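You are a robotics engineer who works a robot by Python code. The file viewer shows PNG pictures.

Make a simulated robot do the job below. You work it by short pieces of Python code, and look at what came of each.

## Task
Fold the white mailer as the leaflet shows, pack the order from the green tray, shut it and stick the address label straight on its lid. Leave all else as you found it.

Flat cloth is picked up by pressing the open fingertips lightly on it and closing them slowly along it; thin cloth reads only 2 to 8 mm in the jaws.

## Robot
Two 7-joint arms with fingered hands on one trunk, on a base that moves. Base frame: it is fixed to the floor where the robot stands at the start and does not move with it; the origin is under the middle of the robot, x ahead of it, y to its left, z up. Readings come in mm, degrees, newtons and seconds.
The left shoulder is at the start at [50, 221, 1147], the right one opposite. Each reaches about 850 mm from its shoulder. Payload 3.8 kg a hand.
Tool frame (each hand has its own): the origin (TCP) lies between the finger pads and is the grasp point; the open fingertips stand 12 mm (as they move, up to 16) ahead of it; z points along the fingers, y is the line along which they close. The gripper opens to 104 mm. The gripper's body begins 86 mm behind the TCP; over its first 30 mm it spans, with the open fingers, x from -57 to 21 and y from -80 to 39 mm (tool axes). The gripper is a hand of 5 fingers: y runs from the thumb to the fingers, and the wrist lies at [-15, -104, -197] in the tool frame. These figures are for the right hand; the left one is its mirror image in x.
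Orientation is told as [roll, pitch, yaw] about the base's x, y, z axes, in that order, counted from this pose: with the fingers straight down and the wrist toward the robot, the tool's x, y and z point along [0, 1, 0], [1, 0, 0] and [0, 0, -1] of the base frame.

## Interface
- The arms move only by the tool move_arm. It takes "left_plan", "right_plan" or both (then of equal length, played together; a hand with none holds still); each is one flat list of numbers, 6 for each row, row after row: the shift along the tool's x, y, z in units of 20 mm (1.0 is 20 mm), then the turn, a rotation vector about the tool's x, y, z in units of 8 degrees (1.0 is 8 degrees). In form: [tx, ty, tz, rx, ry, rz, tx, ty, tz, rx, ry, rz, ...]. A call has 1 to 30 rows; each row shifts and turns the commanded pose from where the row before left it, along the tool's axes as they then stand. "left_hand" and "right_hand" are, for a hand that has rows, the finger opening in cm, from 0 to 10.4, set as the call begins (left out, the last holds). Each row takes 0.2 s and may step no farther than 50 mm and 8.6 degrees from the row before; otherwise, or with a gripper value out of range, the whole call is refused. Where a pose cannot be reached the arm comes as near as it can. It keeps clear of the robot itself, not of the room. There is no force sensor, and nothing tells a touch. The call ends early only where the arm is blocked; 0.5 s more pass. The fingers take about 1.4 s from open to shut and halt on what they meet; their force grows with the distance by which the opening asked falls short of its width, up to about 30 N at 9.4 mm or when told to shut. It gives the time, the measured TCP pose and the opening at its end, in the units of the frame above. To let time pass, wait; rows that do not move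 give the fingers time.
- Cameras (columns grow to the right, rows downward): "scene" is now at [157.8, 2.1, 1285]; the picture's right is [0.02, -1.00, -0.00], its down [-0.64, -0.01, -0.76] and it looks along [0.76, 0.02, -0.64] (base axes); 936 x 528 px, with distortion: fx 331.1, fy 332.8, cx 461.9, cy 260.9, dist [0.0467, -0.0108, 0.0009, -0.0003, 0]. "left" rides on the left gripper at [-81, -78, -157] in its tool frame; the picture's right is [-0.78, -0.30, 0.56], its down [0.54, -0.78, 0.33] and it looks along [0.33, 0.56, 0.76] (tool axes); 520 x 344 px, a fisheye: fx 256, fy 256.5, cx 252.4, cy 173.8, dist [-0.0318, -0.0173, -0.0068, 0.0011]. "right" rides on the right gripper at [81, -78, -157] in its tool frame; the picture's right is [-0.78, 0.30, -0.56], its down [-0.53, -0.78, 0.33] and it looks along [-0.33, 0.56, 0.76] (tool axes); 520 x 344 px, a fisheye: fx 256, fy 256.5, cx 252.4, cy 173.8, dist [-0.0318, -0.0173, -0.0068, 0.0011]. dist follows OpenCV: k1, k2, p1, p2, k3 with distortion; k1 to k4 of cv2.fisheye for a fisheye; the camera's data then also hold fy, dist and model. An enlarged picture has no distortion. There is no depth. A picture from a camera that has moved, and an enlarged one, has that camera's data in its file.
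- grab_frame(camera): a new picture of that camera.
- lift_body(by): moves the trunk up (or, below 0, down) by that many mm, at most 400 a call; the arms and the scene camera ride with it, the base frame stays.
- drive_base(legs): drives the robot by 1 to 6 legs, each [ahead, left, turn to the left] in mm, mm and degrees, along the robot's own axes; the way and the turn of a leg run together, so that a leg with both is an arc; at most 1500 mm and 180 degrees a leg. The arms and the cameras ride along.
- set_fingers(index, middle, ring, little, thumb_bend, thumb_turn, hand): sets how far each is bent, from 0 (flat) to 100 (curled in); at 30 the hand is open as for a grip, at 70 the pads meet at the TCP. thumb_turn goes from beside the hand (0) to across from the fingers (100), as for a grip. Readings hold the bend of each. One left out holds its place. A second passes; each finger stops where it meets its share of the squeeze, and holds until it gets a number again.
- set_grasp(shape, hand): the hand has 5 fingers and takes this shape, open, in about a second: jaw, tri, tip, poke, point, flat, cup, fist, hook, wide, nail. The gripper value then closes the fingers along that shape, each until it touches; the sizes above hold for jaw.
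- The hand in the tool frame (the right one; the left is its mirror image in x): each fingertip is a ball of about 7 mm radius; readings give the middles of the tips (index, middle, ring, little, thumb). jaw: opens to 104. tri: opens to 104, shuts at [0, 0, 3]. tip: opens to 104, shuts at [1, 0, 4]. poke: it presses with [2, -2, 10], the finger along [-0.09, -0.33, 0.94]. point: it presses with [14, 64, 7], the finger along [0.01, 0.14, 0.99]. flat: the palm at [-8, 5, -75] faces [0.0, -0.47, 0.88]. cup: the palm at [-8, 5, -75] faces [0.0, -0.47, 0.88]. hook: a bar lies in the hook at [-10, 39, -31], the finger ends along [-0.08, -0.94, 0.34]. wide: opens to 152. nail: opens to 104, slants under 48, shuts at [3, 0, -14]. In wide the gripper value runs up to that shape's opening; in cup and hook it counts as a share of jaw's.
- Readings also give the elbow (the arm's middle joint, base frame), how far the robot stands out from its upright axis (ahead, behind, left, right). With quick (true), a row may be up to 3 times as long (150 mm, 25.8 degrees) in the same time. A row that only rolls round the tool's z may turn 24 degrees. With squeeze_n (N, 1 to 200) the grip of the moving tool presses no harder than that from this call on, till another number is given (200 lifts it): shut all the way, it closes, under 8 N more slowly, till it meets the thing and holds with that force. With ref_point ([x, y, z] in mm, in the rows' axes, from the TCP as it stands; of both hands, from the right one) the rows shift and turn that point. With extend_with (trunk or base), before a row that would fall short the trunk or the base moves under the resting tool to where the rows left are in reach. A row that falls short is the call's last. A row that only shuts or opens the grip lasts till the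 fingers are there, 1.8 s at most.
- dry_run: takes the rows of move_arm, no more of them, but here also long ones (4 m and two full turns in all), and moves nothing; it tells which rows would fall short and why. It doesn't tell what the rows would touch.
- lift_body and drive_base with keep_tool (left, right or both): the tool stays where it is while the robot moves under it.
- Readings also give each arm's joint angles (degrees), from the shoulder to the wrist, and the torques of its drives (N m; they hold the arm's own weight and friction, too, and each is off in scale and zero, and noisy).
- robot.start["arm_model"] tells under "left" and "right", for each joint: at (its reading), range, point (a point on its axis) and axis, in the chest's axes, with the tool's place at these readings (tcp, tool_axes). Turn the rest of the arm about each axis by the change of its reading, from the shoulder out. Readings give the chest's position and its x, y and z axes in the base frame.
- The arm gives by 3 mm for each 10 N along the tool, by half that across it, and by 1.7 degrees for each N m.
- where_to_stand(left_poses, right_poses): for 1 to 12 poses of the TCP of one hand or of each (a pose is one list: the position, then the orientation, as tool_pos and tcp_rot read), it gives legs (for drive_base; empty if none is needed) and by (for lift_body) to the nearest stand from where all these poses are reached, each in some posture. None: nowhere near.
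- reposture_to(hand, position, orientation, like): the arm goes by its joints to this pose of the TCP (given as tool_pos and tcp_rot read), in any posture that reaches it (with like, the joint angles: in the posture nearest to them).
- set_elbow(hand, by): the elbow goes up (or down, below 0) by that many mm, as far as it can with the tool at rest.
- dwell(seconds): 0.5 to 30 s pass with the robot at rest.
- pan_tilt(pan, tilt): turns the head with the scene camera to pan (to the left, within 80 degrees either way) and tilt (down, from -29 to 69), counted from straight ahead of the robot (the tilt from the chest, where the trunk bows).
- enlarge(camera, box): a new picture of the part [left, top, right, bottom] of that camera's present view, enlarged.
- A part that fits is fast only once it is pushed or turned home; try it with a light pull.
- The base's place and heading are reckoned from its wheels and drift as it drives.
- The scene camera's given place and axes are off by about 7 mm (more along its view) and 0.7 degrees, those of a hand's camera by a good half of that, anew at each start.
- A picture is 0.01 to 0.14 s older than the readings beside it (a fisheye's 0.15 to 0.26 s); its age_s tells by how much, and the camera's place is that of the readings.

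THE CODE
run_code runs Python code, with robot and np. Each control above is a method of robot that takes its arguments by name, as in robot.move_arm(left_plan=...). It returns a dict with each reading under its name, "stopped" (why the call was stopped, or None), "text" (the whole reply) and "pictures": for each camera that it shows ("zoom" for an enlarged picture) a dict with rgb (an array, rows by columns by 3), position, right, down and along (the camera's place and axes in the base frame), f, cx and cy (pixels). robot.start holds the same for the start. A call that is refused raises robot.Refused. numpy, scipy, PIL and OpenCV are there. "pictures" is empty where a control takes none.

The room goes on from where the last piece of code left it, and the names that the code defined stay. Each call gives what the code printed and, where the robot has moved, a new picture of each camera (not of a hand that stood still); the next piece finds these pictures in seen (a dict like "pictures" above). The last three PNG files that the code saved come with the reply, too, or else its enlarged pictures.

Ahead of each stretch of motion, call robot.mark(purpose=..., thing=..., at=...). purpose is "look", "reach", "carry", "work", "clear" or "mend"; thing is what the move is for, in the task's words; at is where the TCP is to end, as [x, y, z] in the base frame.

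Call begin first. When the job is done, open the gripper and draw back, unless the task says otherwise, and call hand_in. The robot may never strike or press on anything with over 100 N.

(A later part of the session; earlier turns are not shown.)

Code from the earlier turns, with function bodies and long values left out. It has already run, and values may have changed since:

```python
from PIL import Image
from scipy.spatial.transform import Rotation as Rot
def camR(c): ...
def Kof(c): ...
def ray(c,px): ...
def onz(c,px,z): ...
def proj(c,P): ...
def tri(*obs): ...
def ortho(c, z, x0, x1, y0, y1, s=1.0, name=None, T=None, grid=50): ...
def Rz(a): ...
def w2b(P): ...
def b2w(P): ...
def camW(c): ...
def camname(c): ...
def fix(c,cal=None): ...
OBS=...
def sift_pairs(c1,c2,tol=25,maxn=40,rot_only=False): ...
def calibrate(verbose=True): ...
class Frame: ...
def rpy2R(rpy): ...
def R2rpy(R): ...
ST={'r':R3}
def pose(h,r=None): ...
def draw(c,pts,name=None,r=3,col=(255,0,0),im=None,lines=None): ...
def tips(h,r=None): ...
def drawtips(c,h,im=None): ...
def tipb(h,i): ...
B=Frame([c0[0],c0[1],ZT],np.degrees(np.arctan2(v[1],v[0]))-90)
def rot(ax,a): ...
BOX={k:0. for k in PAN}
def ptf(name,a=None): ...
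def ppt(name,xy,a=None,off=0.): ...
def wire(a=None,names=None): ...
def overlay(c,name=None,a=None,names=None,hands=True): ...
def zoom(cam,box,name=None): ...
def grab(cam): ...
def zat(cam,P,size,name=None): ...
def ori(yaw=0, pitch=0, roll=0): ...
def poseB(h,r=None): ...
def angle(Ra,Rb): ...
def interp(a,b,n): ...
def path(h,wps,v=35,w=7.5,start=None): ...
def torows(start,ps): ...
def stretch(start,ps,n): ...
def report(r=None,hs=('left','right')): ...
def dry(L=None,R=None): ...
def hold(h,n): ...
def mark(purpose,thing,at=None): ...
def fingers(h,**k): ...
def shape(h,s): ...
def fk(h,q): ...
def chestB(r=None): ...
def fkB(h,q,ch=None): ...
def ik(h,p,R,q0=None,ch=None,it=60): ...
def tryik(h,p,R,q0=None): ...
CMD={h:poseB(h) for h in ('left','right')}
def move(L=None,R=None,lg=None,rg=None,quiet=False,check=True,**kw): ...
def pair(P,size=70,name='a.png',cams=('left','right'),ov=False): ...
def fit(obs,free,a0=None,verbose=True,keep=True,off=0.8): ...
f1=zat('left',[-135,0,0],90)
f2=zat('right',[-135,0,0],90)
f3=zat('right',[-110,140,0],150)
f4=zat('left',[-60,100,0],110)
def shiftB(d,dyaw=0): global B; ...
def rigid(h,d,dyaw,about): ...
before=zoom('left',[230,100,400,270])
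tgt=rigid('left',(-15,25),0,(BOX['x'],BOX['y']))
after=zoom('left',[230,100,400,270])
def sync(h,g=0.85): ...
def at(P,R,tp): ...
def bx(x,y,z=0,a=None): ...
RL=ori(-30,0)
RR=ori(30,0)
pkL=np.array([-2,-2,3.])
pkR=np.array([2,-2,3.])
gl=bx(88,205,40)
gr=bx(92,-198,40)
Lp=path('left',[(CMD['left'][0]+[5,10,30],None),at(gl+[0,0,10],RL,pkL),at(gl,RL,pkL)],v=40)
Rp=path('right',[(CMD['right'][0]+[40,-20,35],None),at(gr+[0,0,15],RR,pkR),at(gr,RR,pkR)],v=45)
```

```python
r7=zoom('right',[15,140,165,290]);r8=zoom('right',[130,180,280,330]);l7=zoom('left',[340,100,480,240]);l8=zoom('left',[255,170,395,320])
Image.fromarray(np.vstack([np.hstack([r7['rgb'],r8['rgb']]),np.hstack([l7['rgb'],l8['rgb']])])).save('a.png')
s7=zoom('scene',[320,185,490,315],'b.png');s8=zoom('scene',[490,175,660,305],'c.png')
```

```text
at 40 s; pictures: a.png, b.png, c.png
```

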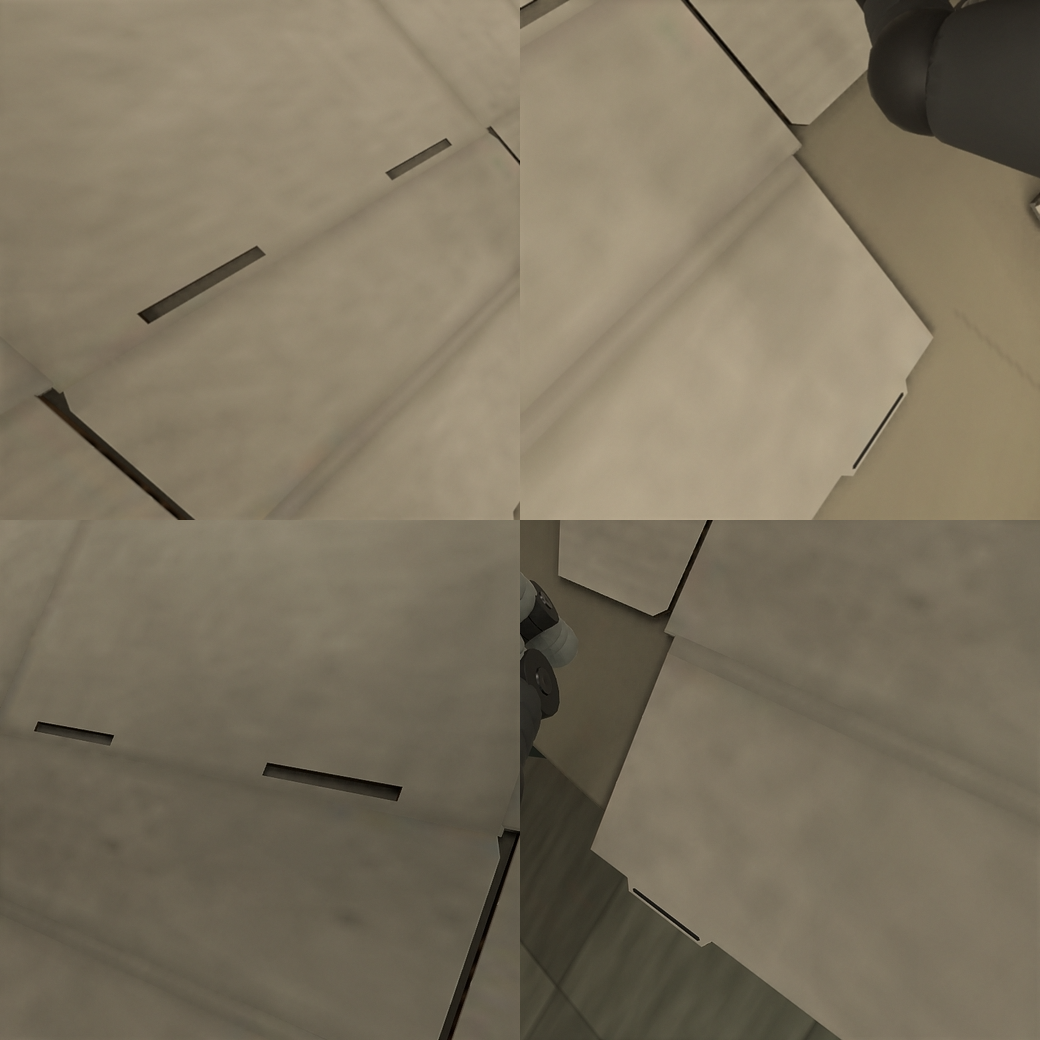

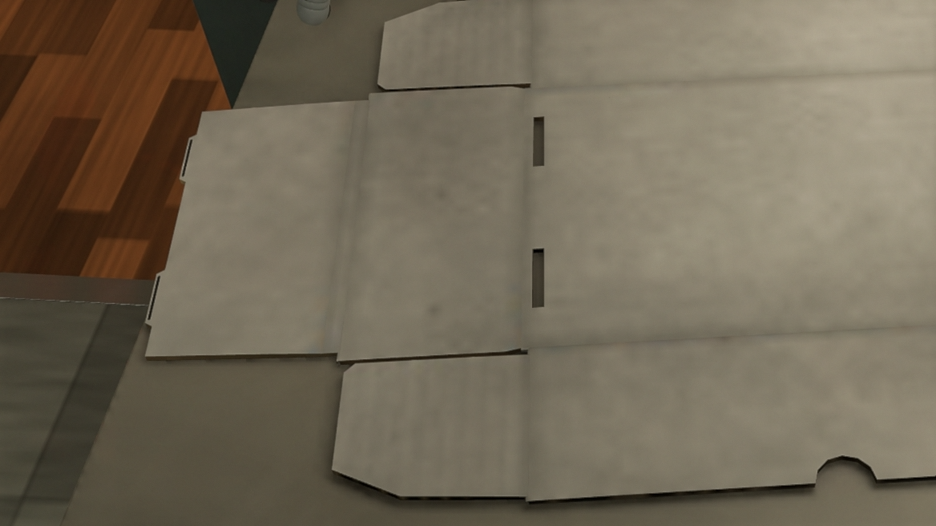

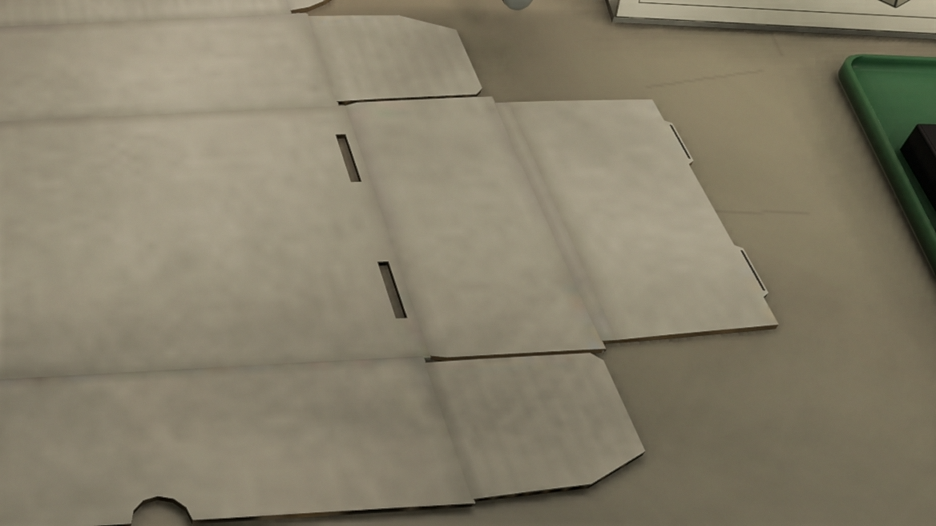

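```python
OBS.update({'2RF':[(r7,(205,283)),(s8,(392,290)),(f1,(79,379))],'2RB':[(r7,(420,158.5)),(s8,(348,158)),(f1,(16,405))],'2RoutB':[(r8,(281,148)),(s8,(492,97))],'2RinB':[(r8,(414,336)),(s8,(653,99))],
'2LB':[(l7,(73,213)),(s7,(539,141))],'2LF':[(l7,(330,261)),(s7,(538,278)),(f4,(98,208)),(f3,(489,417))],'2LoutB':[(l8,(144,111)),(s7,(370,94))],'2LinB':[(l8,(71,329)),(s7,(202,112))],'2earBLa':[(l8,(38,56)),(s7,(384,22))],
'2nR':[(f1,(238,431)),(f2,(347,300)),(s7,(878,480))],'2nL':[(f1,(244,461)),(f2,(268,220)),(s7,(815,483))]})
Ps,E=calibrate()
for k in Ps:
    if k[0]=='2': print(k,B.frm(Ps[k]),round(E[k],1))
fit([(r7,(205,283),'base',(-38.8,-108.5)),(r7,(420,158.5),'base',(38.8,-108.5)),(s8,(392,290),'base',(-38.8,-108.5)),(s8,(348,158),'base',(38.8,-108.5)),(l7,(73,213),'base',(38.8,108.5)),(l7,(330,261),'base',(-38.8,108.5)),(s7,(539,141),'base',(38.8,108.5)),(s7,(538,278),'base',(-38.8,108.5))],['x','y','yaw'])
pkL=np.array([-2.,2,3]);pkR=np.array([2.,2,3])
Lp=path('left',[at(bx(84,205,15),RL,pkL),at(bx(84,205,7),RL,pkL)+(4,)],v=15)
Rp=path('right',[at(bx(89,-195,15),RR,pkR),at(bx(89,-195,7),RR,pkR)+(4,)],v=15)
r=move(Lp,Rp)
print(r['left_fingertips'][0],r['right_fingertips'][0])
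```

```text
scene [-3.25, 7.77, 0.4, -0.7, -0.32, -0.37] [0.87, 0.87, 0.57, 0.1, 0.08, 0.03]
left [-3.03, -0.39, -3.76, -0.5, -0.26, -0.01] [0.62, 0.6, 0.71, 0.1, 0.12, 0.07]
right [4.88, -1.1, 4.92, -0.37, -0.5, 0.09] [0.51, 0.53, 0.67, 0.09, 0.1, 0.07]
2RF [ 118.  -267.1   -1.5] 1.7
2RB [ 195.8 -255.1   -1.7] 1.0
2RoutB [ 242.5 -325.5   -0.5] 0.7
2RinB [ 247.6 -399.4   -1. ] 1.2
2LB [163.1 -38.1  -0.8] 0.8
2LF [ 85.2 -49.9  -2.1] 1.6
2LoutB [187.5  42.9  -0.7] 0.4
2LinB [168.5 113.8   0.6] 1.1
2earBLa [235.3  47.2   1.4] 0.8
2nR [   0.6 -185.9   -0.8] 1.4
2nL [  -2.7 -163.9   -0.5] 2.5
{'x': 139.3, 'y': -152.7, 'yaw': 8.5} res [2.4 2.1 1.5 0.7 2.7 2.3 1.  1.7]
left tcp [190.7  65.8  11.7] err [-0.7  0.6  1.7] rot [-0.1  0.1 -0.1] gap 0.0 bend [71.0, 93.0, 95.0, 96.0, 100.0, 100.0]
   tips [189.2  63.2   8.8] [191.5  75.6  58.7] [197.3  91.   67.3] [201.7 101.9  73. ] [184.6  62.4  52.5] 
   q [54.2, 39.3, -41.1, 87.8, 58.8, -66.7, -4.5] tau [14.63, 3.3, 7.04, 5.16, -0.04, 0.75, 0.04]
right tcp [ 255.3 -334.8   10.3] err [-0.1  0.3  0.3] rot [-0.4 -0.   0.4] gap 0.0 bend [71.0, 93.0, 95.0, 96.0, 100.0, 100.0]
   tips [ 254.3 -332.2    7. ] [ 256.  -343.9   57.5] [ 261.9 -359.8   66. ] [ 267.5 -371.7   73.1] [ 249.9 -330.6   51.7] 
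   q [64.0, 42.7, -52.3, 78.5, 63.3, -60.1, -0.5] tau [16.53, 2.11, 7.77, 4.09, -0.08, 0.93, -0.03]
t 41.0 stopped None
[-3.0, 0.0, 2.9] [2.8, 0.5, 3.3]
at 41 s; pictures: scene, right, left
```

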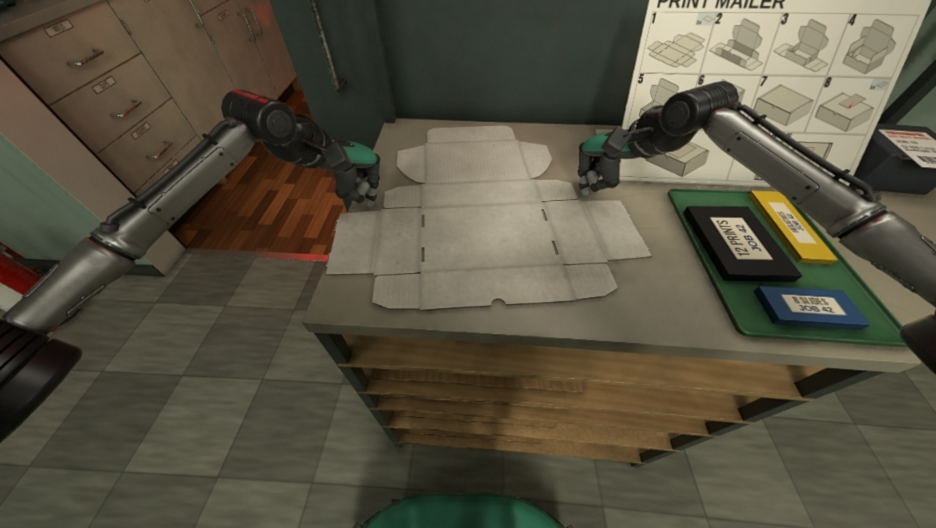

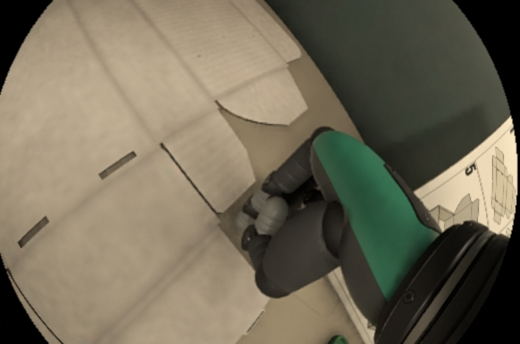

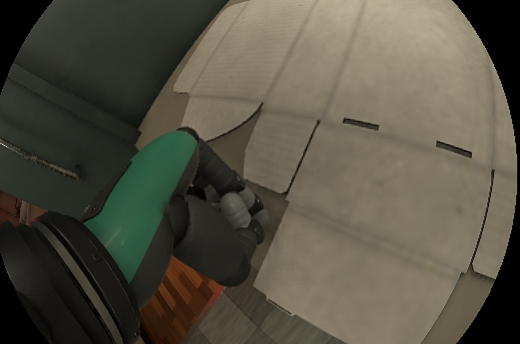

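```python
pkL=np.array([-2.5,1,3]);pkR=np.array([2.5,1,3.])
A0=dict(BOX)
def slidepose(u,zl=5.5,zr=4.8):
    a=dict(A0);a.update(x=A0['x']*(1-u),y=A0['y']*(1-u),yaw=A0['yaw']*(1-u))
    return at(bx(75,205,zl,a),RL,pkL),at(bx(79,-185,zr,a),RR,pkR),a
r=move(path('left',[at(bx(83,205,5.5),RL,pkL)]),path('right',[at(bx(88,-194,4.8),RR,pkR)]))
mark('carry','white mailer',slidepose(1)[1][0])
l0,r0,_=slidepose(0);l1_,r1_,a=slidepose(0.2)
r=move(path('left',[l0+(5,),l1_],v=8),path('right',[r0+(5,),r1_],v=8))
BOX.update(a)
_=overlay(zoom('scene',[230,110,640,345]),'a.png')
```

```text
left tcp [192.2  66.3  10.2] err [0.7 1.3 1.7] rot [-0.2  0.  -0.1] gap 0.0 bend [71.0, 93.0, 95.0, 96.0, 100.0, 100.0]
   tips [190.7  63.7   7.3] [193.   76.2  57.2] [198.8  91.6  65.7] [203.2 102.6  71.5] [186.  63.  51.] 
   q [54.2, 39.1, -41.2, 87.4, 58.8, -66.4, -4.7] tau [14.68, 3.02, 6.47, 4.75, -0.06, 0.51, 0.02]
right tcp [ 255.5 -332.9    9.7] err [0.2 1.3 1.9] rot [-0.4 -0.1  0.4] gap 0.0 bend [71.0, 93.0, 95.0, 96.0, 100.0, 100.0]
   tips [ 254.6 -330.2    6.4] [ 256.2 -342.    56.9] [ 262.1 -357.9   65.4] [ 267.7 -369.8   72.5] [ 250.  -328.7   51.1] 
   q [63.9, 42.5, -52.3, 78.5, 63.1, -59.9, -0.4] tau [14.97, 2.26, 6.84, 4.1, 0.01, 0.8, 0.0]
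t 41.6 stopped None
left tcp [161.6  93.7   9.6] err [-0.5  0.8  1.1] rot [-0.2  0.  -0.1] gap 0.0 bend [71.0, 93.0, 95.0, 96.0, 100.0, 100.0]
   tips [160.1  91.1   6.7] [162.4 103.6  56.6] [168.1 119.   65.1] [172.5 130.   70.9] [155.4  90.4  50.4] 
   q [49.1, 46.3, -38.1, 94.6, 61.8, -65.8, -4.7] tau [13.7, 3.76, 6.58, 4.24, 0.06, 0.46, 0.07]
right tcp [ 212.8 -299.7   10.3] err [ 0.6 -0.6  2.5] rot [-0.6 -0.1  0.3] gap 0.0 bend [71.0, 93.0, 95.0, 96.0, 100.0, 100.0]
   tips [ 211.3 -298.6    7.6] [ 213.4 -308.6   57.5] [ 219.3 -324.6   66.1] [ 224.9 -336.4   73.2] [ 207.3 -295.4   51.6] 
   q [60.2, 45.7, -52.9, 91.8, 57.7, -61.6, 10.6] tau [13.09, 1.42, 6.03, 3.35, 0.16, 0.4, 0.04]
t 43.9 stopped None
at 44 s; pictures: scene, right, left, a.png
```

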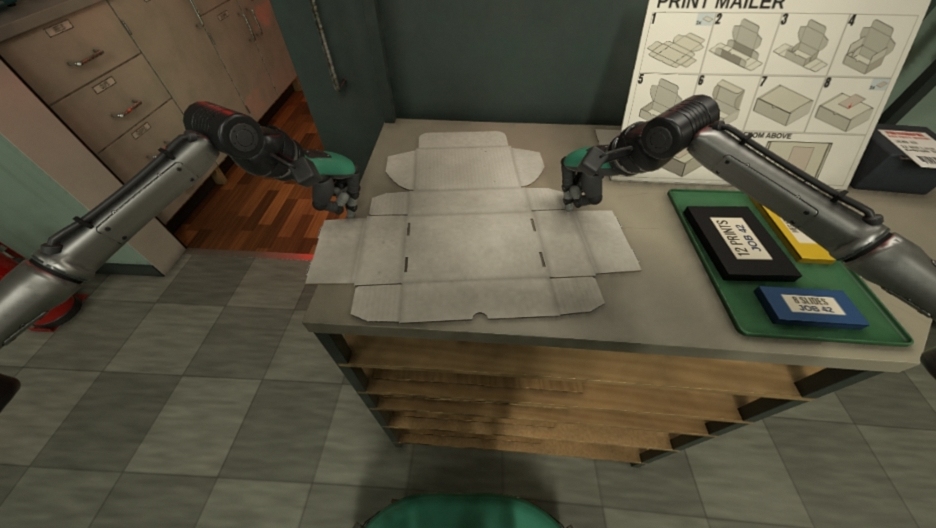

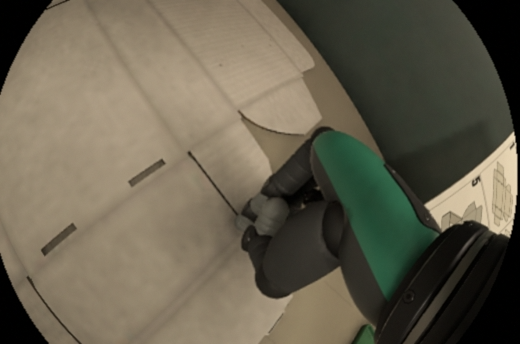

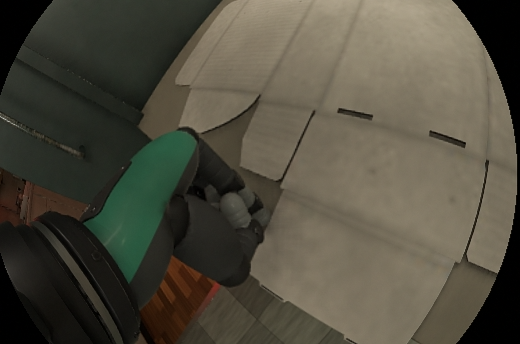

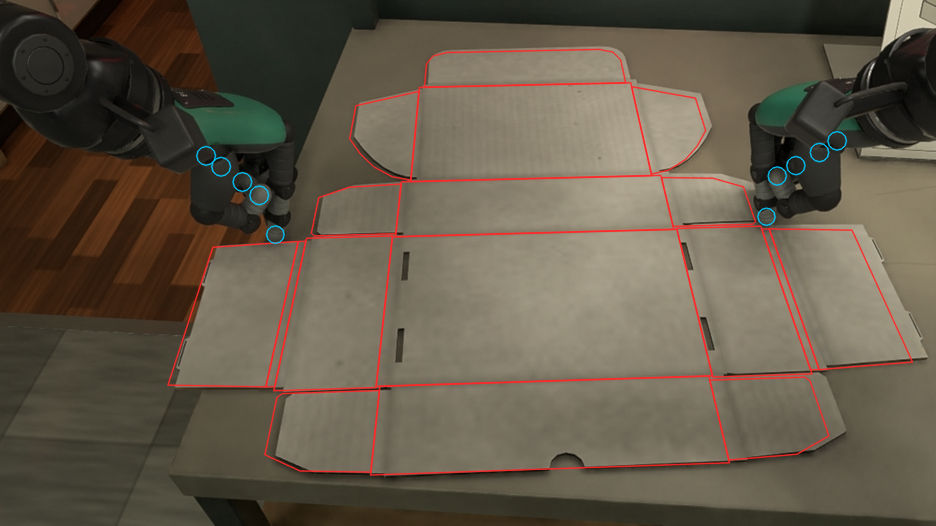

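```python
z=pair(B.frm(tips('right'))[0],70,cams=('scene','right'))
```

```text
at 44 s; pictures: a.png
```

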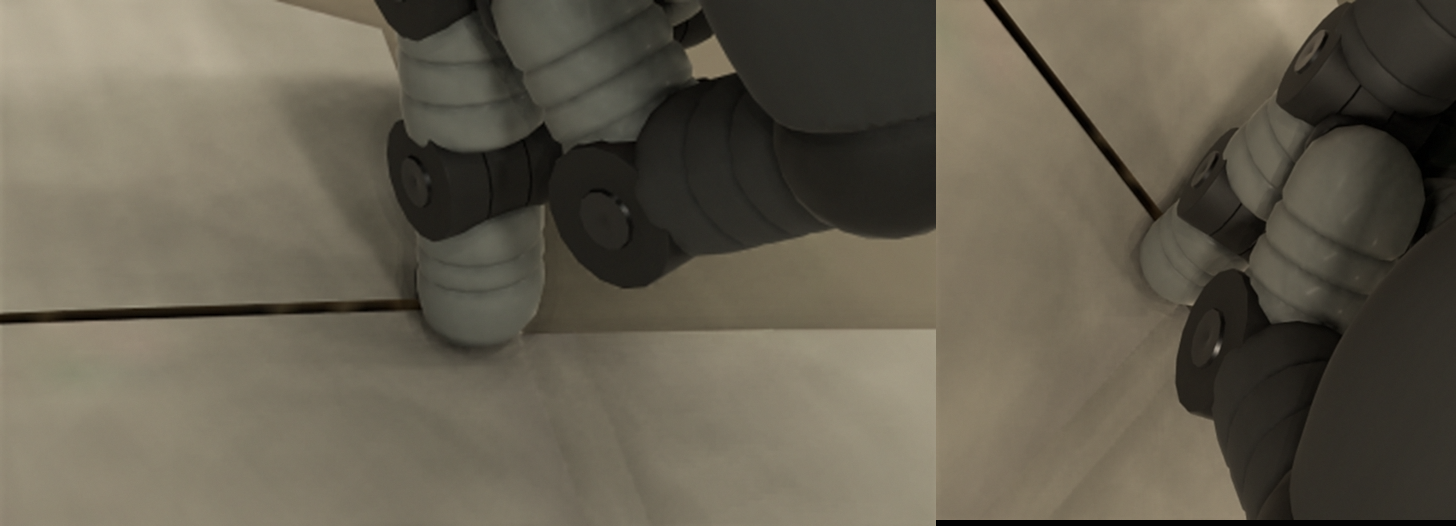

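```python
la,ra,_=slidepose(0.35);lb,rb,a=slidepose(0.7,zl=3)
r=move(path('left',[la,lb],v=12),path('right',[ra,rb],v=12))
BOX.update(a)
_=overlay(zoom('scene',[170,130,610,390]),'a.png')
```

```text
left tcp [107.6 165.5   8. ] err [-0.4  0.6  2. ] rot [-0.2  0.  -0.1] gap 0.0 bend [71.0, 93.0, 95.0, 96.0, 100.0, 100.0]
   tips [106.1 162.9   5.1] [108.4 175.4  55. ] [114.2 190.9  63.5] [118.6 201.9  69.3] [101.4 162.2  48.8] 
   q [37.1, 61.8, -30.1, 102.6, 72.7, -60.4, -10.1] tau [11.44, 6.62, 7.72, 3.23, 0.04, 0.61, 0.06]
right tcp [ 129.1 -229.9   11.6] err [-0.3 -0.1  3.8] rot [-0.2 -0.2  0.1] gap 0.0 bend [71.0, 93.0, 95.0, 96.0, 100.0, 100.0]
   tips [ 128.7 -227.3    8.9] [ 129.6 -239.2   58.7] [ 135.4 -255.2   67.2] [ 140.9 -267.1   74.3] [ 123.5 -225.8   53. ] 
   q [56.4, 46.5, -56.2, 111.2, 46.6, -67.7, 29.6] tau [10.22, 1.35, 5.3, 3.54, 0.29, 0.26, -0.11]
t 46.4 stopped None
at 46 s; pictures: scene, right, left, a.png
```

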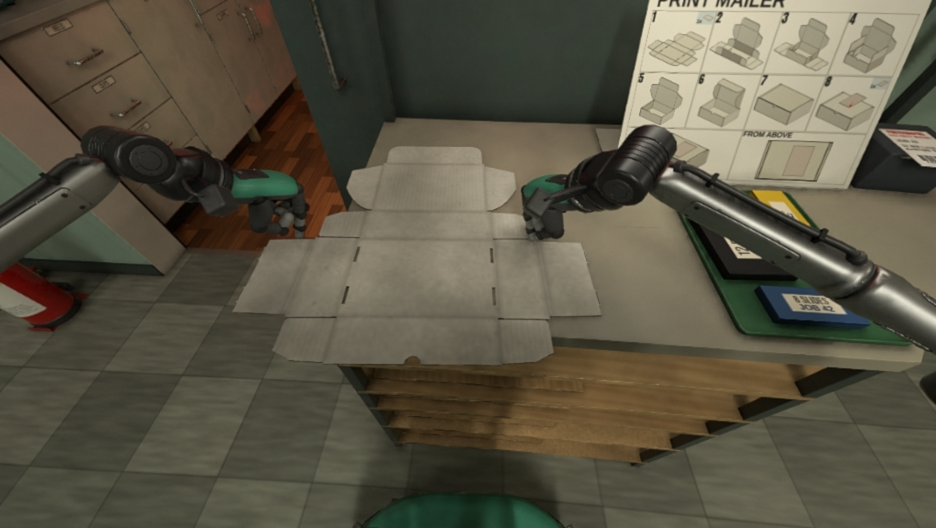

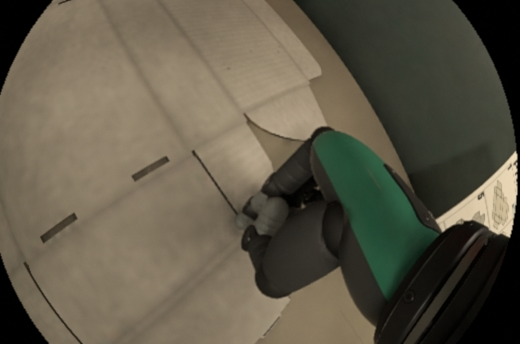

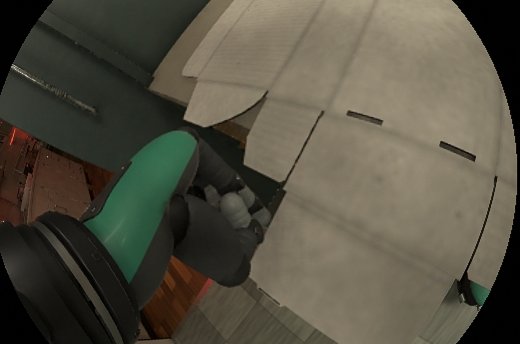

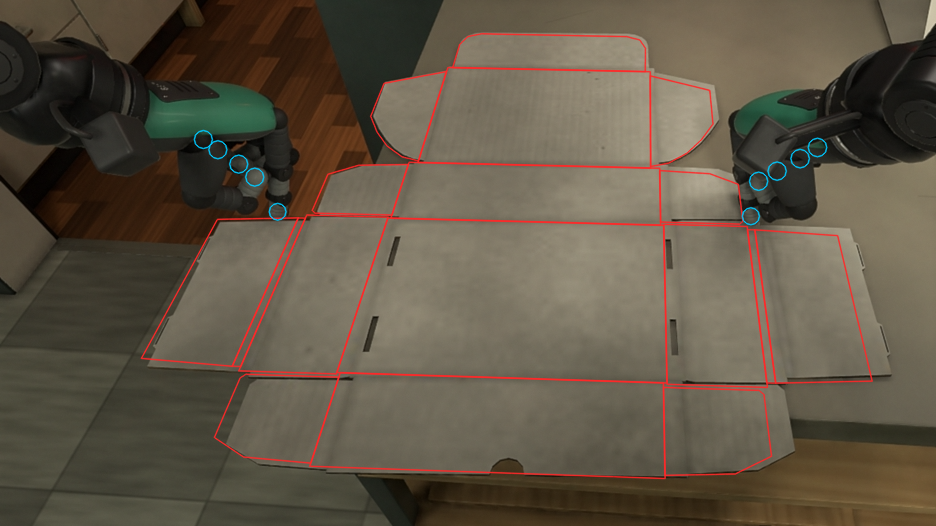

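```python
lb,rb,a=slidepose(1.0,zl=2,zr=5.3)
r=move(path('left',[lb],v=12),path('right',[rb],v=12))
BOX.update(a)
s9=zoom('scene',[150,140,600,420]);_=overlay(s9,'a.png')
```

```text
left tcp [ 74.2 208.7   4.9] err [-1.2  1.1 -0.1] rot [-0.2  0.  -0.1] gap 0.0 bend [71.0, 93.0, 95.0, 96.0, 100.0, 100.0]
   tips [ 72.7 206.1   2. ] [ 75.  218.6  51.9] [ 80.8 234.   60.4] [ 85.2 245.   66.2] [ 68.  205.4  45.7] 
   q [27.5, 72.6, -24.6, 105.0, 82.4, -54.1, -15.5] tau [9.71, 8.97, 8.15, 3.1, 0.11, 0.65, 0.08]
right tcp [  78.7 -187.8   10.1] err [-0.7 -0.1  1.8] rot [-0.3 -0.2  0.1] gap 0.0 bend [70.0, 93.0, 95.0, 96.0, 100.0, 100.0]
   tips [  79.9 -184.9    6.9] [  79.3 -197.    57.2] [  85.1 -213.    65.7] [  90.6 -224.9   72.8] [  73.2 -183.6   51.5] 
   q [54.5, 43.4, -58.6, 119.6, 39.4, -73.8, 38.7] tau [9.77, 0.2, 4.67, 3.95, 0.31, 0.21, -0.07]
t 48.1 stopped None
at 48 s; pictures: scene, right, left, a.png
```

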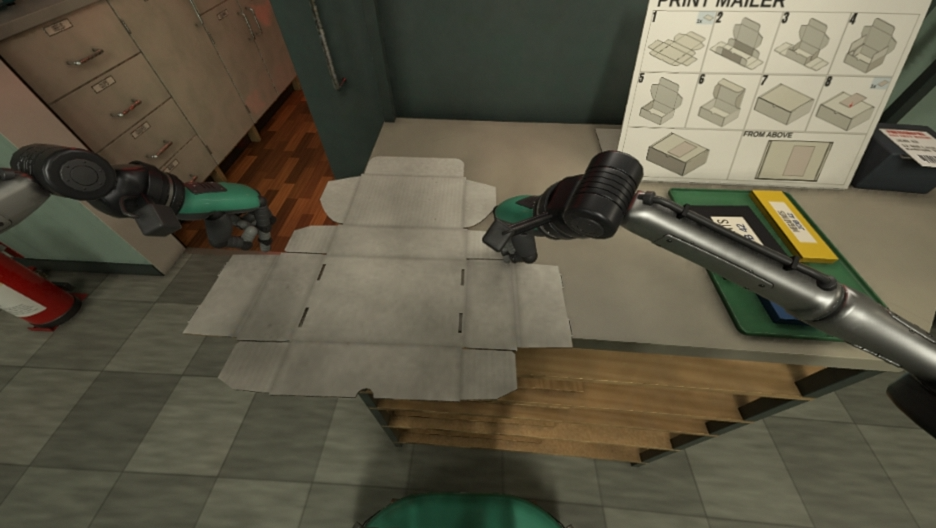

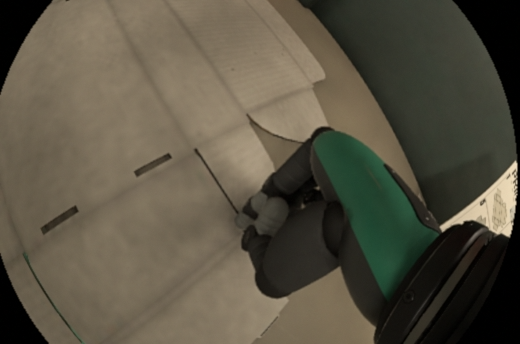

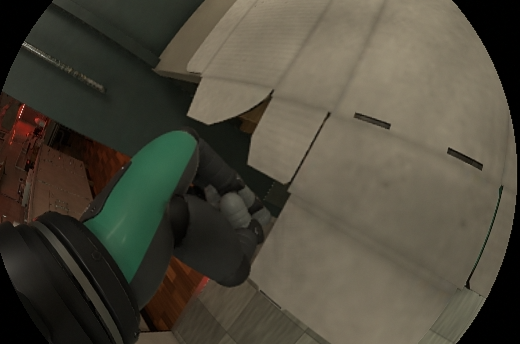

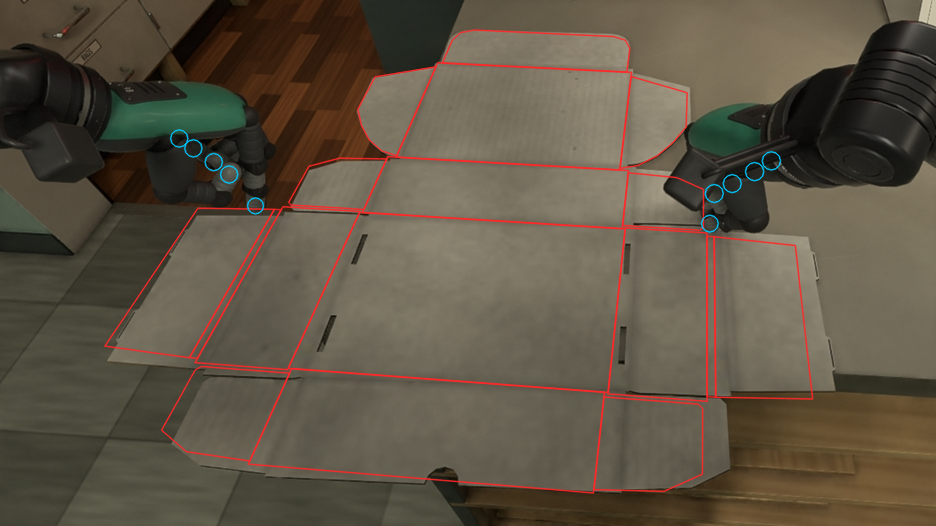

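```python
fit([(s9,(326,333),'base',(-38.8,108.5)),(s9,(359,249),'base',(38.8,108.5)),(s9,(622,345),'base',(-38.8,-108.5)),(s9,(627,258),'base',(38.8,-108.5))],['x','y','yaw'])
mark('clear','white mailer',CMD['right'][0]+[6,-6,60])
Lp=path('left',[(CMD['left'][0]+[8,0,10],None,10),((60,110,75),ori(-30,0))],v=40)
Rp=path('right',[(CMD['right'][0]+[5,-5,12],None,10),((120,-160,70),ori(60,0))],v=30)
r=move(Lp,Rp,rg=6)
sync('left');sync('right')
def resync():
    for h in CMD: CMD[h]=poseB(h)
def drive(dx,dy,dth,**k):
    x,y,hd=ST['r']['robot x, y, heading'];v=Rz(-(hd-B.h+dth/2))@[dx,dy,0]
    old={h:(poseB(h),CMD[h]) for h in CMD}
    r=robot.drive_base(legs=[[float(v[0]),float(v[1]),float(dth)]],**k);ST['r']=r
    x,y,hd=r['robot x, y, heading'];print('robot at',B.frm([x,y,0])[:2],round(hd-B.h,1),r['stopped'],[l for l in r['text'].split('\n') if ':' not in l[:32]])
    resync();return r
mark('reach','front wall of the white mailer',[0,-70,70])
r=drive(-118,136,-3)
r=shape('left','nail');r=shape('right','jaw');report()
```

```text
{'x': -1.4, 'y': -10.9, 'yaw': 2.1} res [1.3 1.1 0.9 1.3]
left tcp [ 58.8 111.5  76.5] err [-1.2  1.5  1.5] rot [-0.1  0.1 -0.1] gap 0.0 bend [71.0, 93.0, 95.0, 96.0, 100.0, 100.0]
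   tips [ 57.3 108.9  73.6] [ 59.6 121.2 123.5] [ 65.4 136.6 132.1] [ 69.8 147.6 137.8] [ 52.6 108.  117.3] 
   q [37.9, 67.4, -26.6, 120.3, 72.1, -67.2, 5.5] tau [9.6, 6.78, 7.37, 2.36, -0.01, 0.76, 0.04]
right tcp [ 119.2 -158.3   71.2] err [-0.8  1.7  1.2] rot [-0.   0.1  0.2] gap 0.0 bend [71.0, 93.0, 95.0, 96.0, 100.0, 100.0]
   tips [ 117.9 -156.4   68.1] [ 124.6 -166.   118.3] [ 137.7 -177.   126.7] [ 148.5 -184.5  133.7] [ 112.6 -157.6  112.6] 
   q [66.6, 36.8, -56.1, 102.6, 68.7, -70.7, -1.4] tau [14.37, 0.6, 7.84, 3.75, -0.07, 0.99, 0.02]
t 49.9 stopped None
robot at [-520.8  -18.3] 1.0 None []
left nail 98.9 [31.0, 93.0, 95.0, 96.0, 32.0, 97.0] [[-0.1, 57.4, 2.3], [8.8, -4.2, -47.0], [25.0, -6.9, -55.6], [36.8, -7.0, -60.5], [-0.3, -55.9, 3.1]] None
right jaw 95.3 [33.0, 36.0, 34.0, 41.0, 16.0, 99.0] [[5.2, 53.8, 4.0], [-11.3, 51.1, 3.1], [-27.9, 54.0, 1.7], [-43.3, 47.1, -14.8], [-0.8, -56.4, 2.7]] None
left tcp [-45.6 223.8  76.5] err [ 1.2 -2.5 -0.3] rot [0.1 0.1 0. ] gap 98.1 bend [30.0, 93.0, 95.0, 96.0, 34.0, 97.0]
   tips [  2.8 191.9  74.2] [-44.3 233.6 123.5] [-37.7 248.7 132. ] [-31.3 258.6 136.9] [-95.4 256.2  75.8] 
   q [37.9, 67.4, -26.5, 120.2, 72.2, -67.2, 5.4] tau [9.68, 6.54, 7.41, 2.52, -0.13, 0.66, 0.06]
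right tcp [  1.5 -47.4  70.4] err [ 1.3 -0.8 -1.3] rot [ 0.1  0.1 -0. ] gap 95.3 bend [33.0, 36.0, 34.0, 41.0, 16.0, 99.0]
   tips [26.2  0.7 66.3] [ 38.6 -10.5  67.2] [ 54.2 -17.1  68.6] [ 63.4 -31.2  85. ] [-28.4 -95.2  67.8] 
   q [66.5, 36.9, -56.1, 102.7, 68.6, -70.7, -1.3] tau [15.3, -0.22, 7.71, 3.74, -0.05, 1.04, -0.03]
t 53.8 stopped None
at 54 s; pictures: scene, right, left
```

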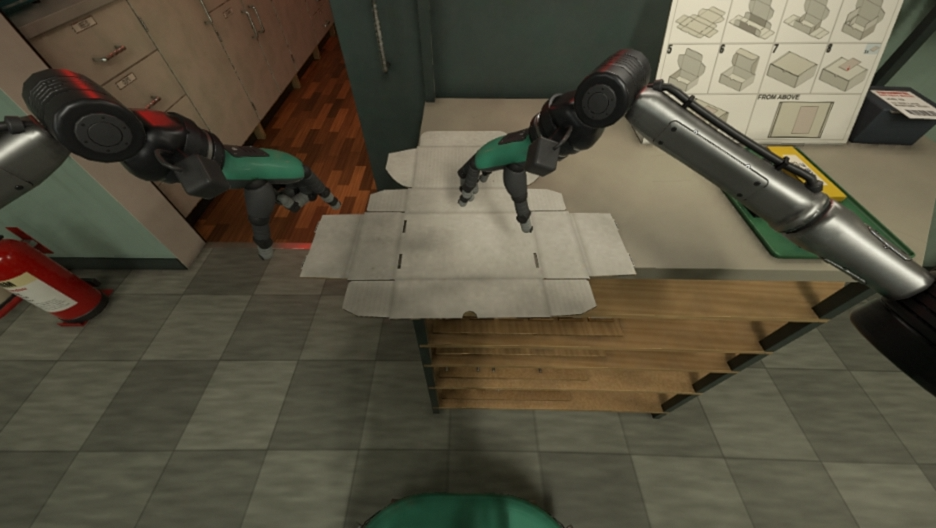

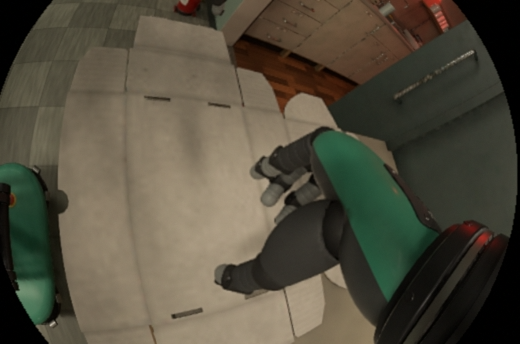

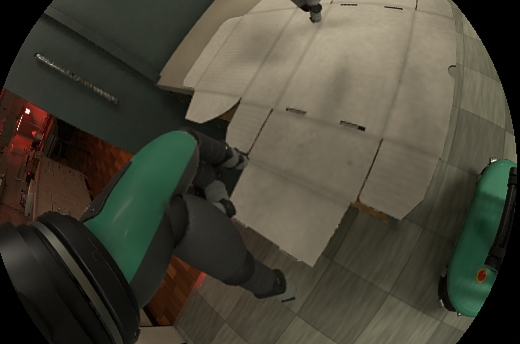

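```python
def SN(): return {k:dict(v,name=k) for k,v in seen.items()}
S=SN();ST['r']=robot.dwell(seconds=0.5);resync()
SL={'LF':(-38.8,108.5),'LB':(38.8,108.5),'RF':(-38.8,-108.5),'RB':(38.8,-108.5)}
fit([(S['scene'],(400,261),'base',SL['LF']),(S['scene'],(405,226),'base',SL['LB']),(S['scene'],(535,260),'base',SL['RF']),(S['right'],(187,313),'base',SL['RF']),(S['right'],(158,98),'base',SL['LF']),(S['right'],(219,104),'base',SL['LB']),(S['left'],(352,125),'base',SL['LF']),(S['left'],(296,110),'base',SL['LB'])],['x','y','yaw'])
_=overlay(zoom('scene',[280,120,660,335]),'a.png')
RR=ori(70,0);RL=ori(-25,0)
thL=np.array([-1.5,-28.5,-15])
tgt=at(bx(-158,45,-18),RL,thL);print(tgt[0])
tryik('left',*tgt)
Rp=path('right',[(bx(12,-55,25),RR),(bx(12,-55,14),RR,8),(bx(12,-55,10),RR,4)],v=25)
Lp=path('left',[((-125,130,50),RL),at(bx(-162,50,20),RL,thL),tgt+(15,)],v=40)
print(dry(Lp,Rp))
```

```text
{'x': -0.0, 'y': -9.7, 'yaw': 2.1} res [1.  0.1 0.8 0.7 0.8 1.8 1.2 1.6]
[-133.1   18.8  -33. ]
left [-133.1   18.8  -33. ] q [ 40  41 -61 131  22 -79  47] err 0.0 0.0 elbow [-339.  378.  103.] wrist [-221.   76.  164.]
every row is in reach
left fingertips at the last pose, as now bent (base frame): [[523.0, 1012.0, 817.0], [489.0, 1064.0, 866.0], [498.0, 1077.0, 874.0], [507.0, 1086.0, 880.0], [445.0, 1100.0, 818.0]]
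right fingertips at the last pose, as now bent (base frame): [[619.0, 964.0, 858.0], [635.0, 956.0, 858.0], [647.0, 945.0, 861.0], [655.0, 931.0, 879.0], [546.0, 878.0, 860.0]]
at 54 s; pictures: scene, right, a.png
```

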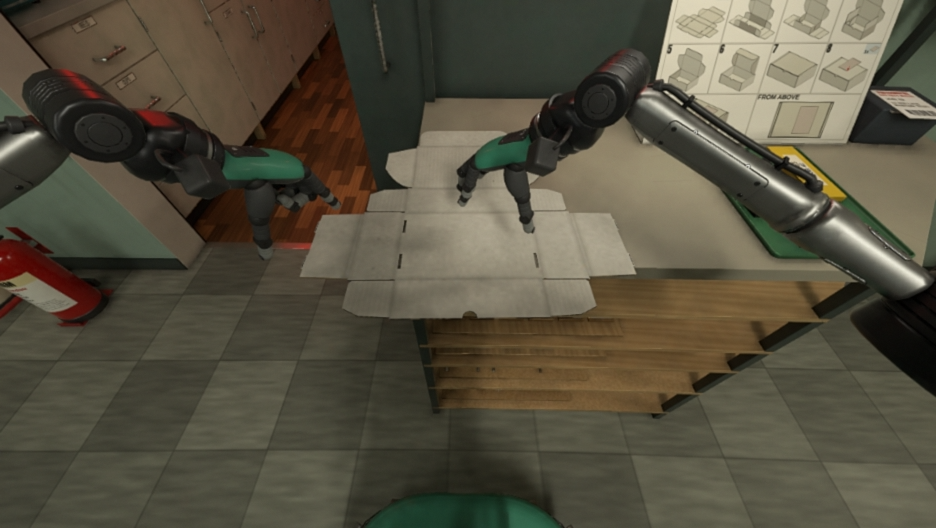

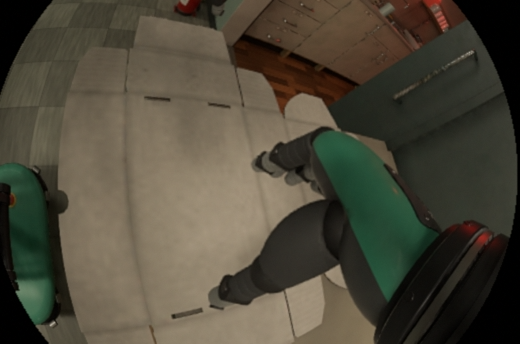

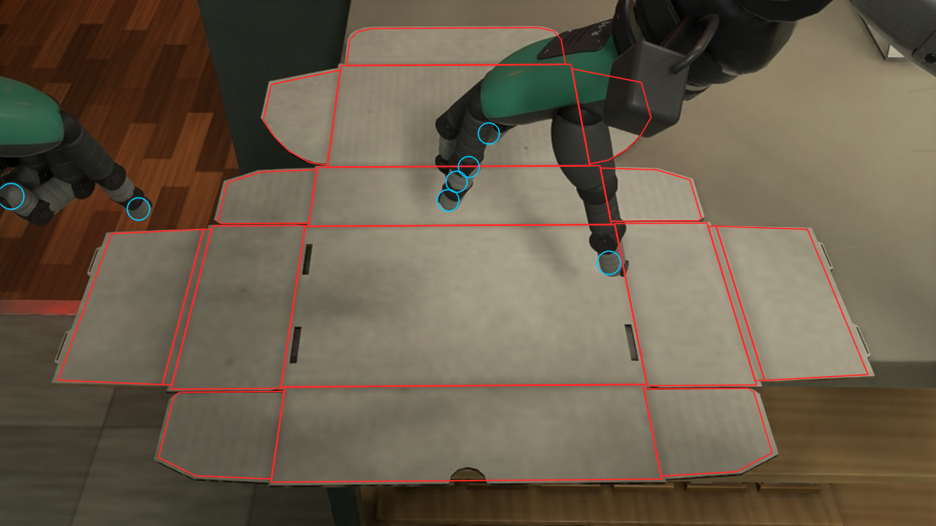

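```python
RR=ori(85,0);RL=ori(-15,0)
Rp=path('right',[(bx(8,-55,25),RR),(bx(8,-55,14),RR,8),(bx(8,-55,9.5),RR,4)],v=25)
Lp=path('left',[((-115,150,45),ori(-22,0)),at(bx(-163,85,25),RL,thL)],v=35)
mark('reach','front wall of the white mailer',at(bx(-135,85,-14),RL,thL)[0])
r=move(Lp,Rp,lg=4,rg=8)
r=fingers('left',index=92)
r=move(L=path('left',[at(bx(-160,85,-12),RL,thL),at(bx(-134,85,-13),RL,thL)],v=15))
_=pair(bx(-135,85,0),110,cams=('scene','left'),ov=True)
```

```text
left tcp [-137.7   63.7   10. ] err [0.5 0.4 0. ] rot [ 0.1 -0.   0. ] gap 41.0 bend [64.0, 93.0, 95.0, 96.0, 43.0, 100.0]
   tips [-111.6   56.1   23.1] [-139.2   73.5   58.2] [-138.3   89.2   65.9] [-136.3  100.8   72. ] [-164.6   69.8   25.2] 
   q [34.4, 43.5, -49.5, 139.2, 22.8, -89.2, 50.2] tau [8.95, 1.38, 5.07, 5.29, -0.71, 0.31, 0.07]
right tcp [ 10.3 -63.8  13. ] err [0.3 0.5 3.5] rot [ 0.3 -0.1  0.1] gap 78.9 bend [40.0, 40.0, 39.0, 42.0, 39.0, 99.0]
   tips [  7.7 -16.6   8.7] [ 26.3 -19.1   9.8] [ 42.4 -17.7  12.8] [ 56.  -22.5  25.9] [   6.1 -111.7   10.1] 
   q [63.9, 32.8, -55.7, 86.0, 85.6, -72.7, -44.0] tau [13.17, 0.82, 5.5, 3.23, -0.1, 0.39, -0.08]
t 56.5 stopped None
left [86.0, 93.0, 95.0, 96.0, 43.0, 100.0] [[-5.5, -5.8, -34.4], [9.2, -4.0, -48.2], [24.6, -7.2, -55.9], [36.3, -8.3, -61.9], [-1.0, -27.6, -15.2]] None
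left tcp [-109.8   65.4  -24.2] err [-0.7  1.   3.8] rot [-0.  -0.9  0. ] gap 16.7 bend [92.0, 94.0, 95.0, 96.0, 43.0, 100.0]
   tips [-126.5   65.5   18.6] [-113.2   76.    24.7] [-111.3   91.1   31.7] [-109.5  102.7   37.7] [-137.    71.6   -9.4] 
   q [33.0, 42.8, -50.8, 131.9, 19.9, -81.5, 48.0] tau [7.24, 3.39, 4.71, 1.64, -0.86, 0.41, 0.03]
t 59.2 stopped None
at 59 s; pictures: scene, right, left, a.png
```

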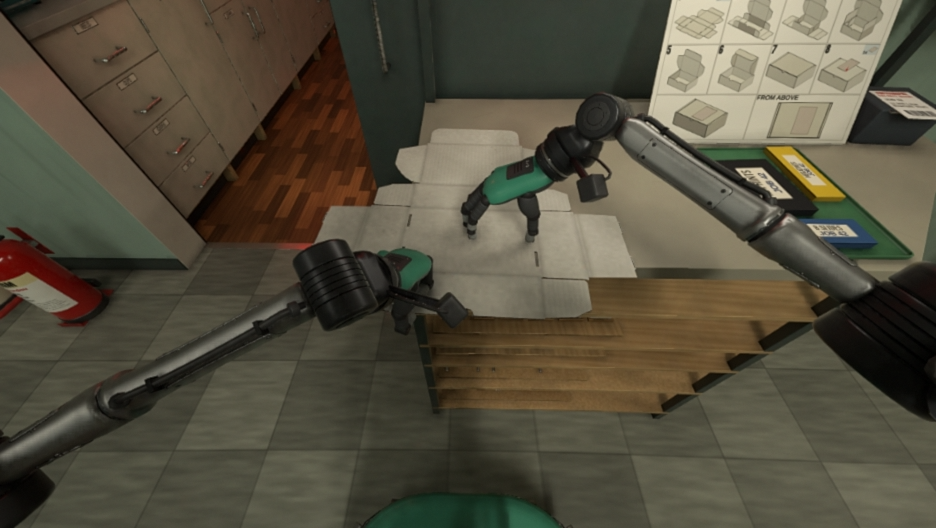

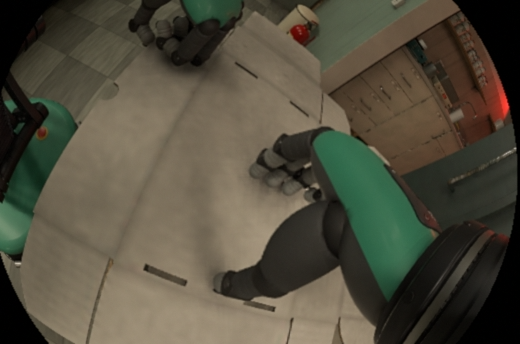

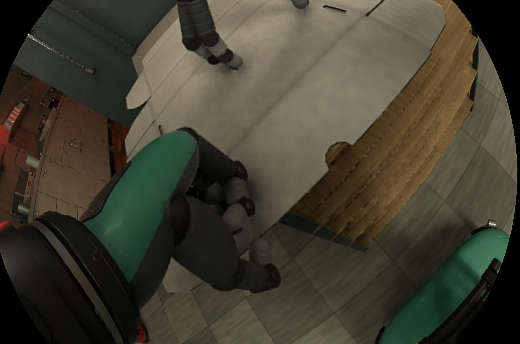

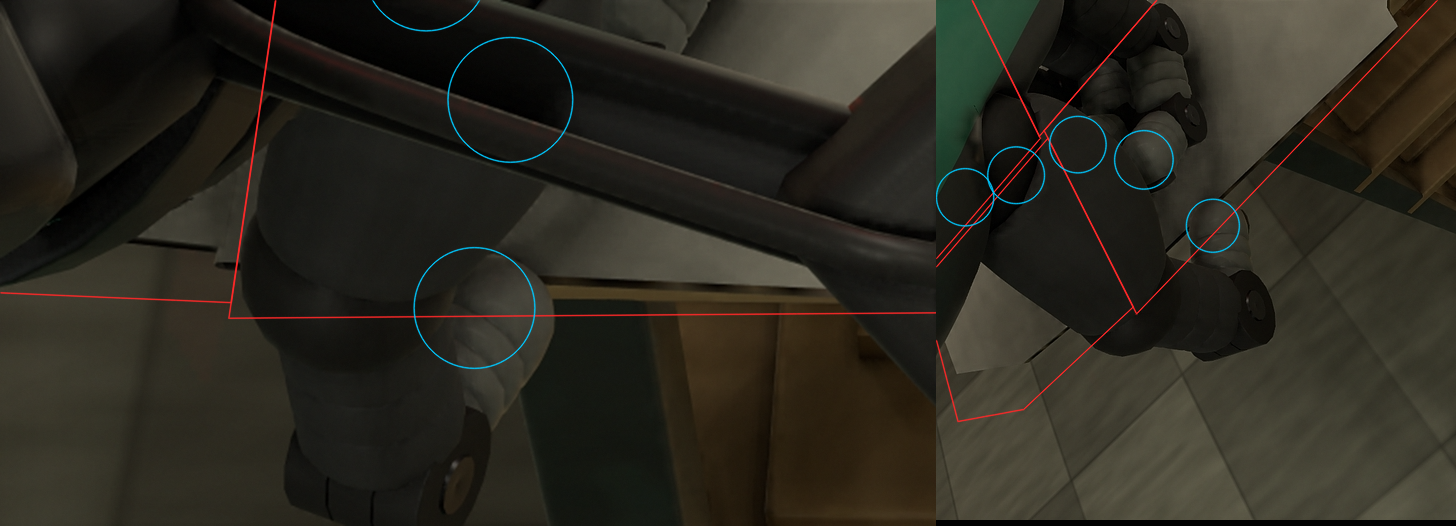

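```python
for y,p_ in [(-15,25),(-30,25),(-45,25)]: tryik('left',*at(bx(-160,85,-14),ori(y,p_),thL))
RL=ori(-35,25)
mark('mend','front wall of the white mailer',at(bx(-152,85,-13),RL,thL)[0])
r=move(L=path('left',[at(bx(-138,85,-6),ori(-15,0),thL)+(8,),at(bx(-152,85,-8),ori(-20,8),thL),at(bx(-152,85,-14),RL,thL)],v=15))
sa=zoom('scene',[280,120,660,335]);_=overlay(sa,'a.png')
z=pair(bx(-135,85,0),110,'b.png',cams=('right','left'),ov=True)
```

```text
left [-131.6   62.5  -15.5] q [ 13  51 -52 142 -18 -62  62] err 0.0 0.0 elbow [-445.  418.   96.] wrist [-300.  123.  119.]
left [-134.5   54.6  -15.5] q [ 15  59 -49 141  -5 -45  53] err 0.0 0.0 elbow [-441.  444.  130.] wrist [-281.  157.  119.]
left [-139.3   47.7  -15.5] q [ 20  65 -50 137  17 -29  35] err 0.0 0.0 elbow [-431.  459.  158.] wrist [-254.  184.  119.]
left tcp [-127.1   52.3  -14.5] err [ 0.8 -0.1  1.1] rot [-0.  -0.2 -0.2] gap 16.3 bend [92.0, 93.0, 95.0, 96.0, 43.0, 100.0]
   tips [-155.9   67.5   17.9] [-141.    73.2   26.2] [-137.8   89.8   33.1] [-133.9  101.4   38. ] [-153.4   69.6  -12.5] 
   q [18.7, 61.7, -50.1, 138.7, 1.8, -38.5, 49.5] tau [5.65, 4.68, 5.35, 6.36, -0.54, 0.74, 0.14]
t 61.3 stopped None
at 61 s; pictures: scene, left, a.png, b.png
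```

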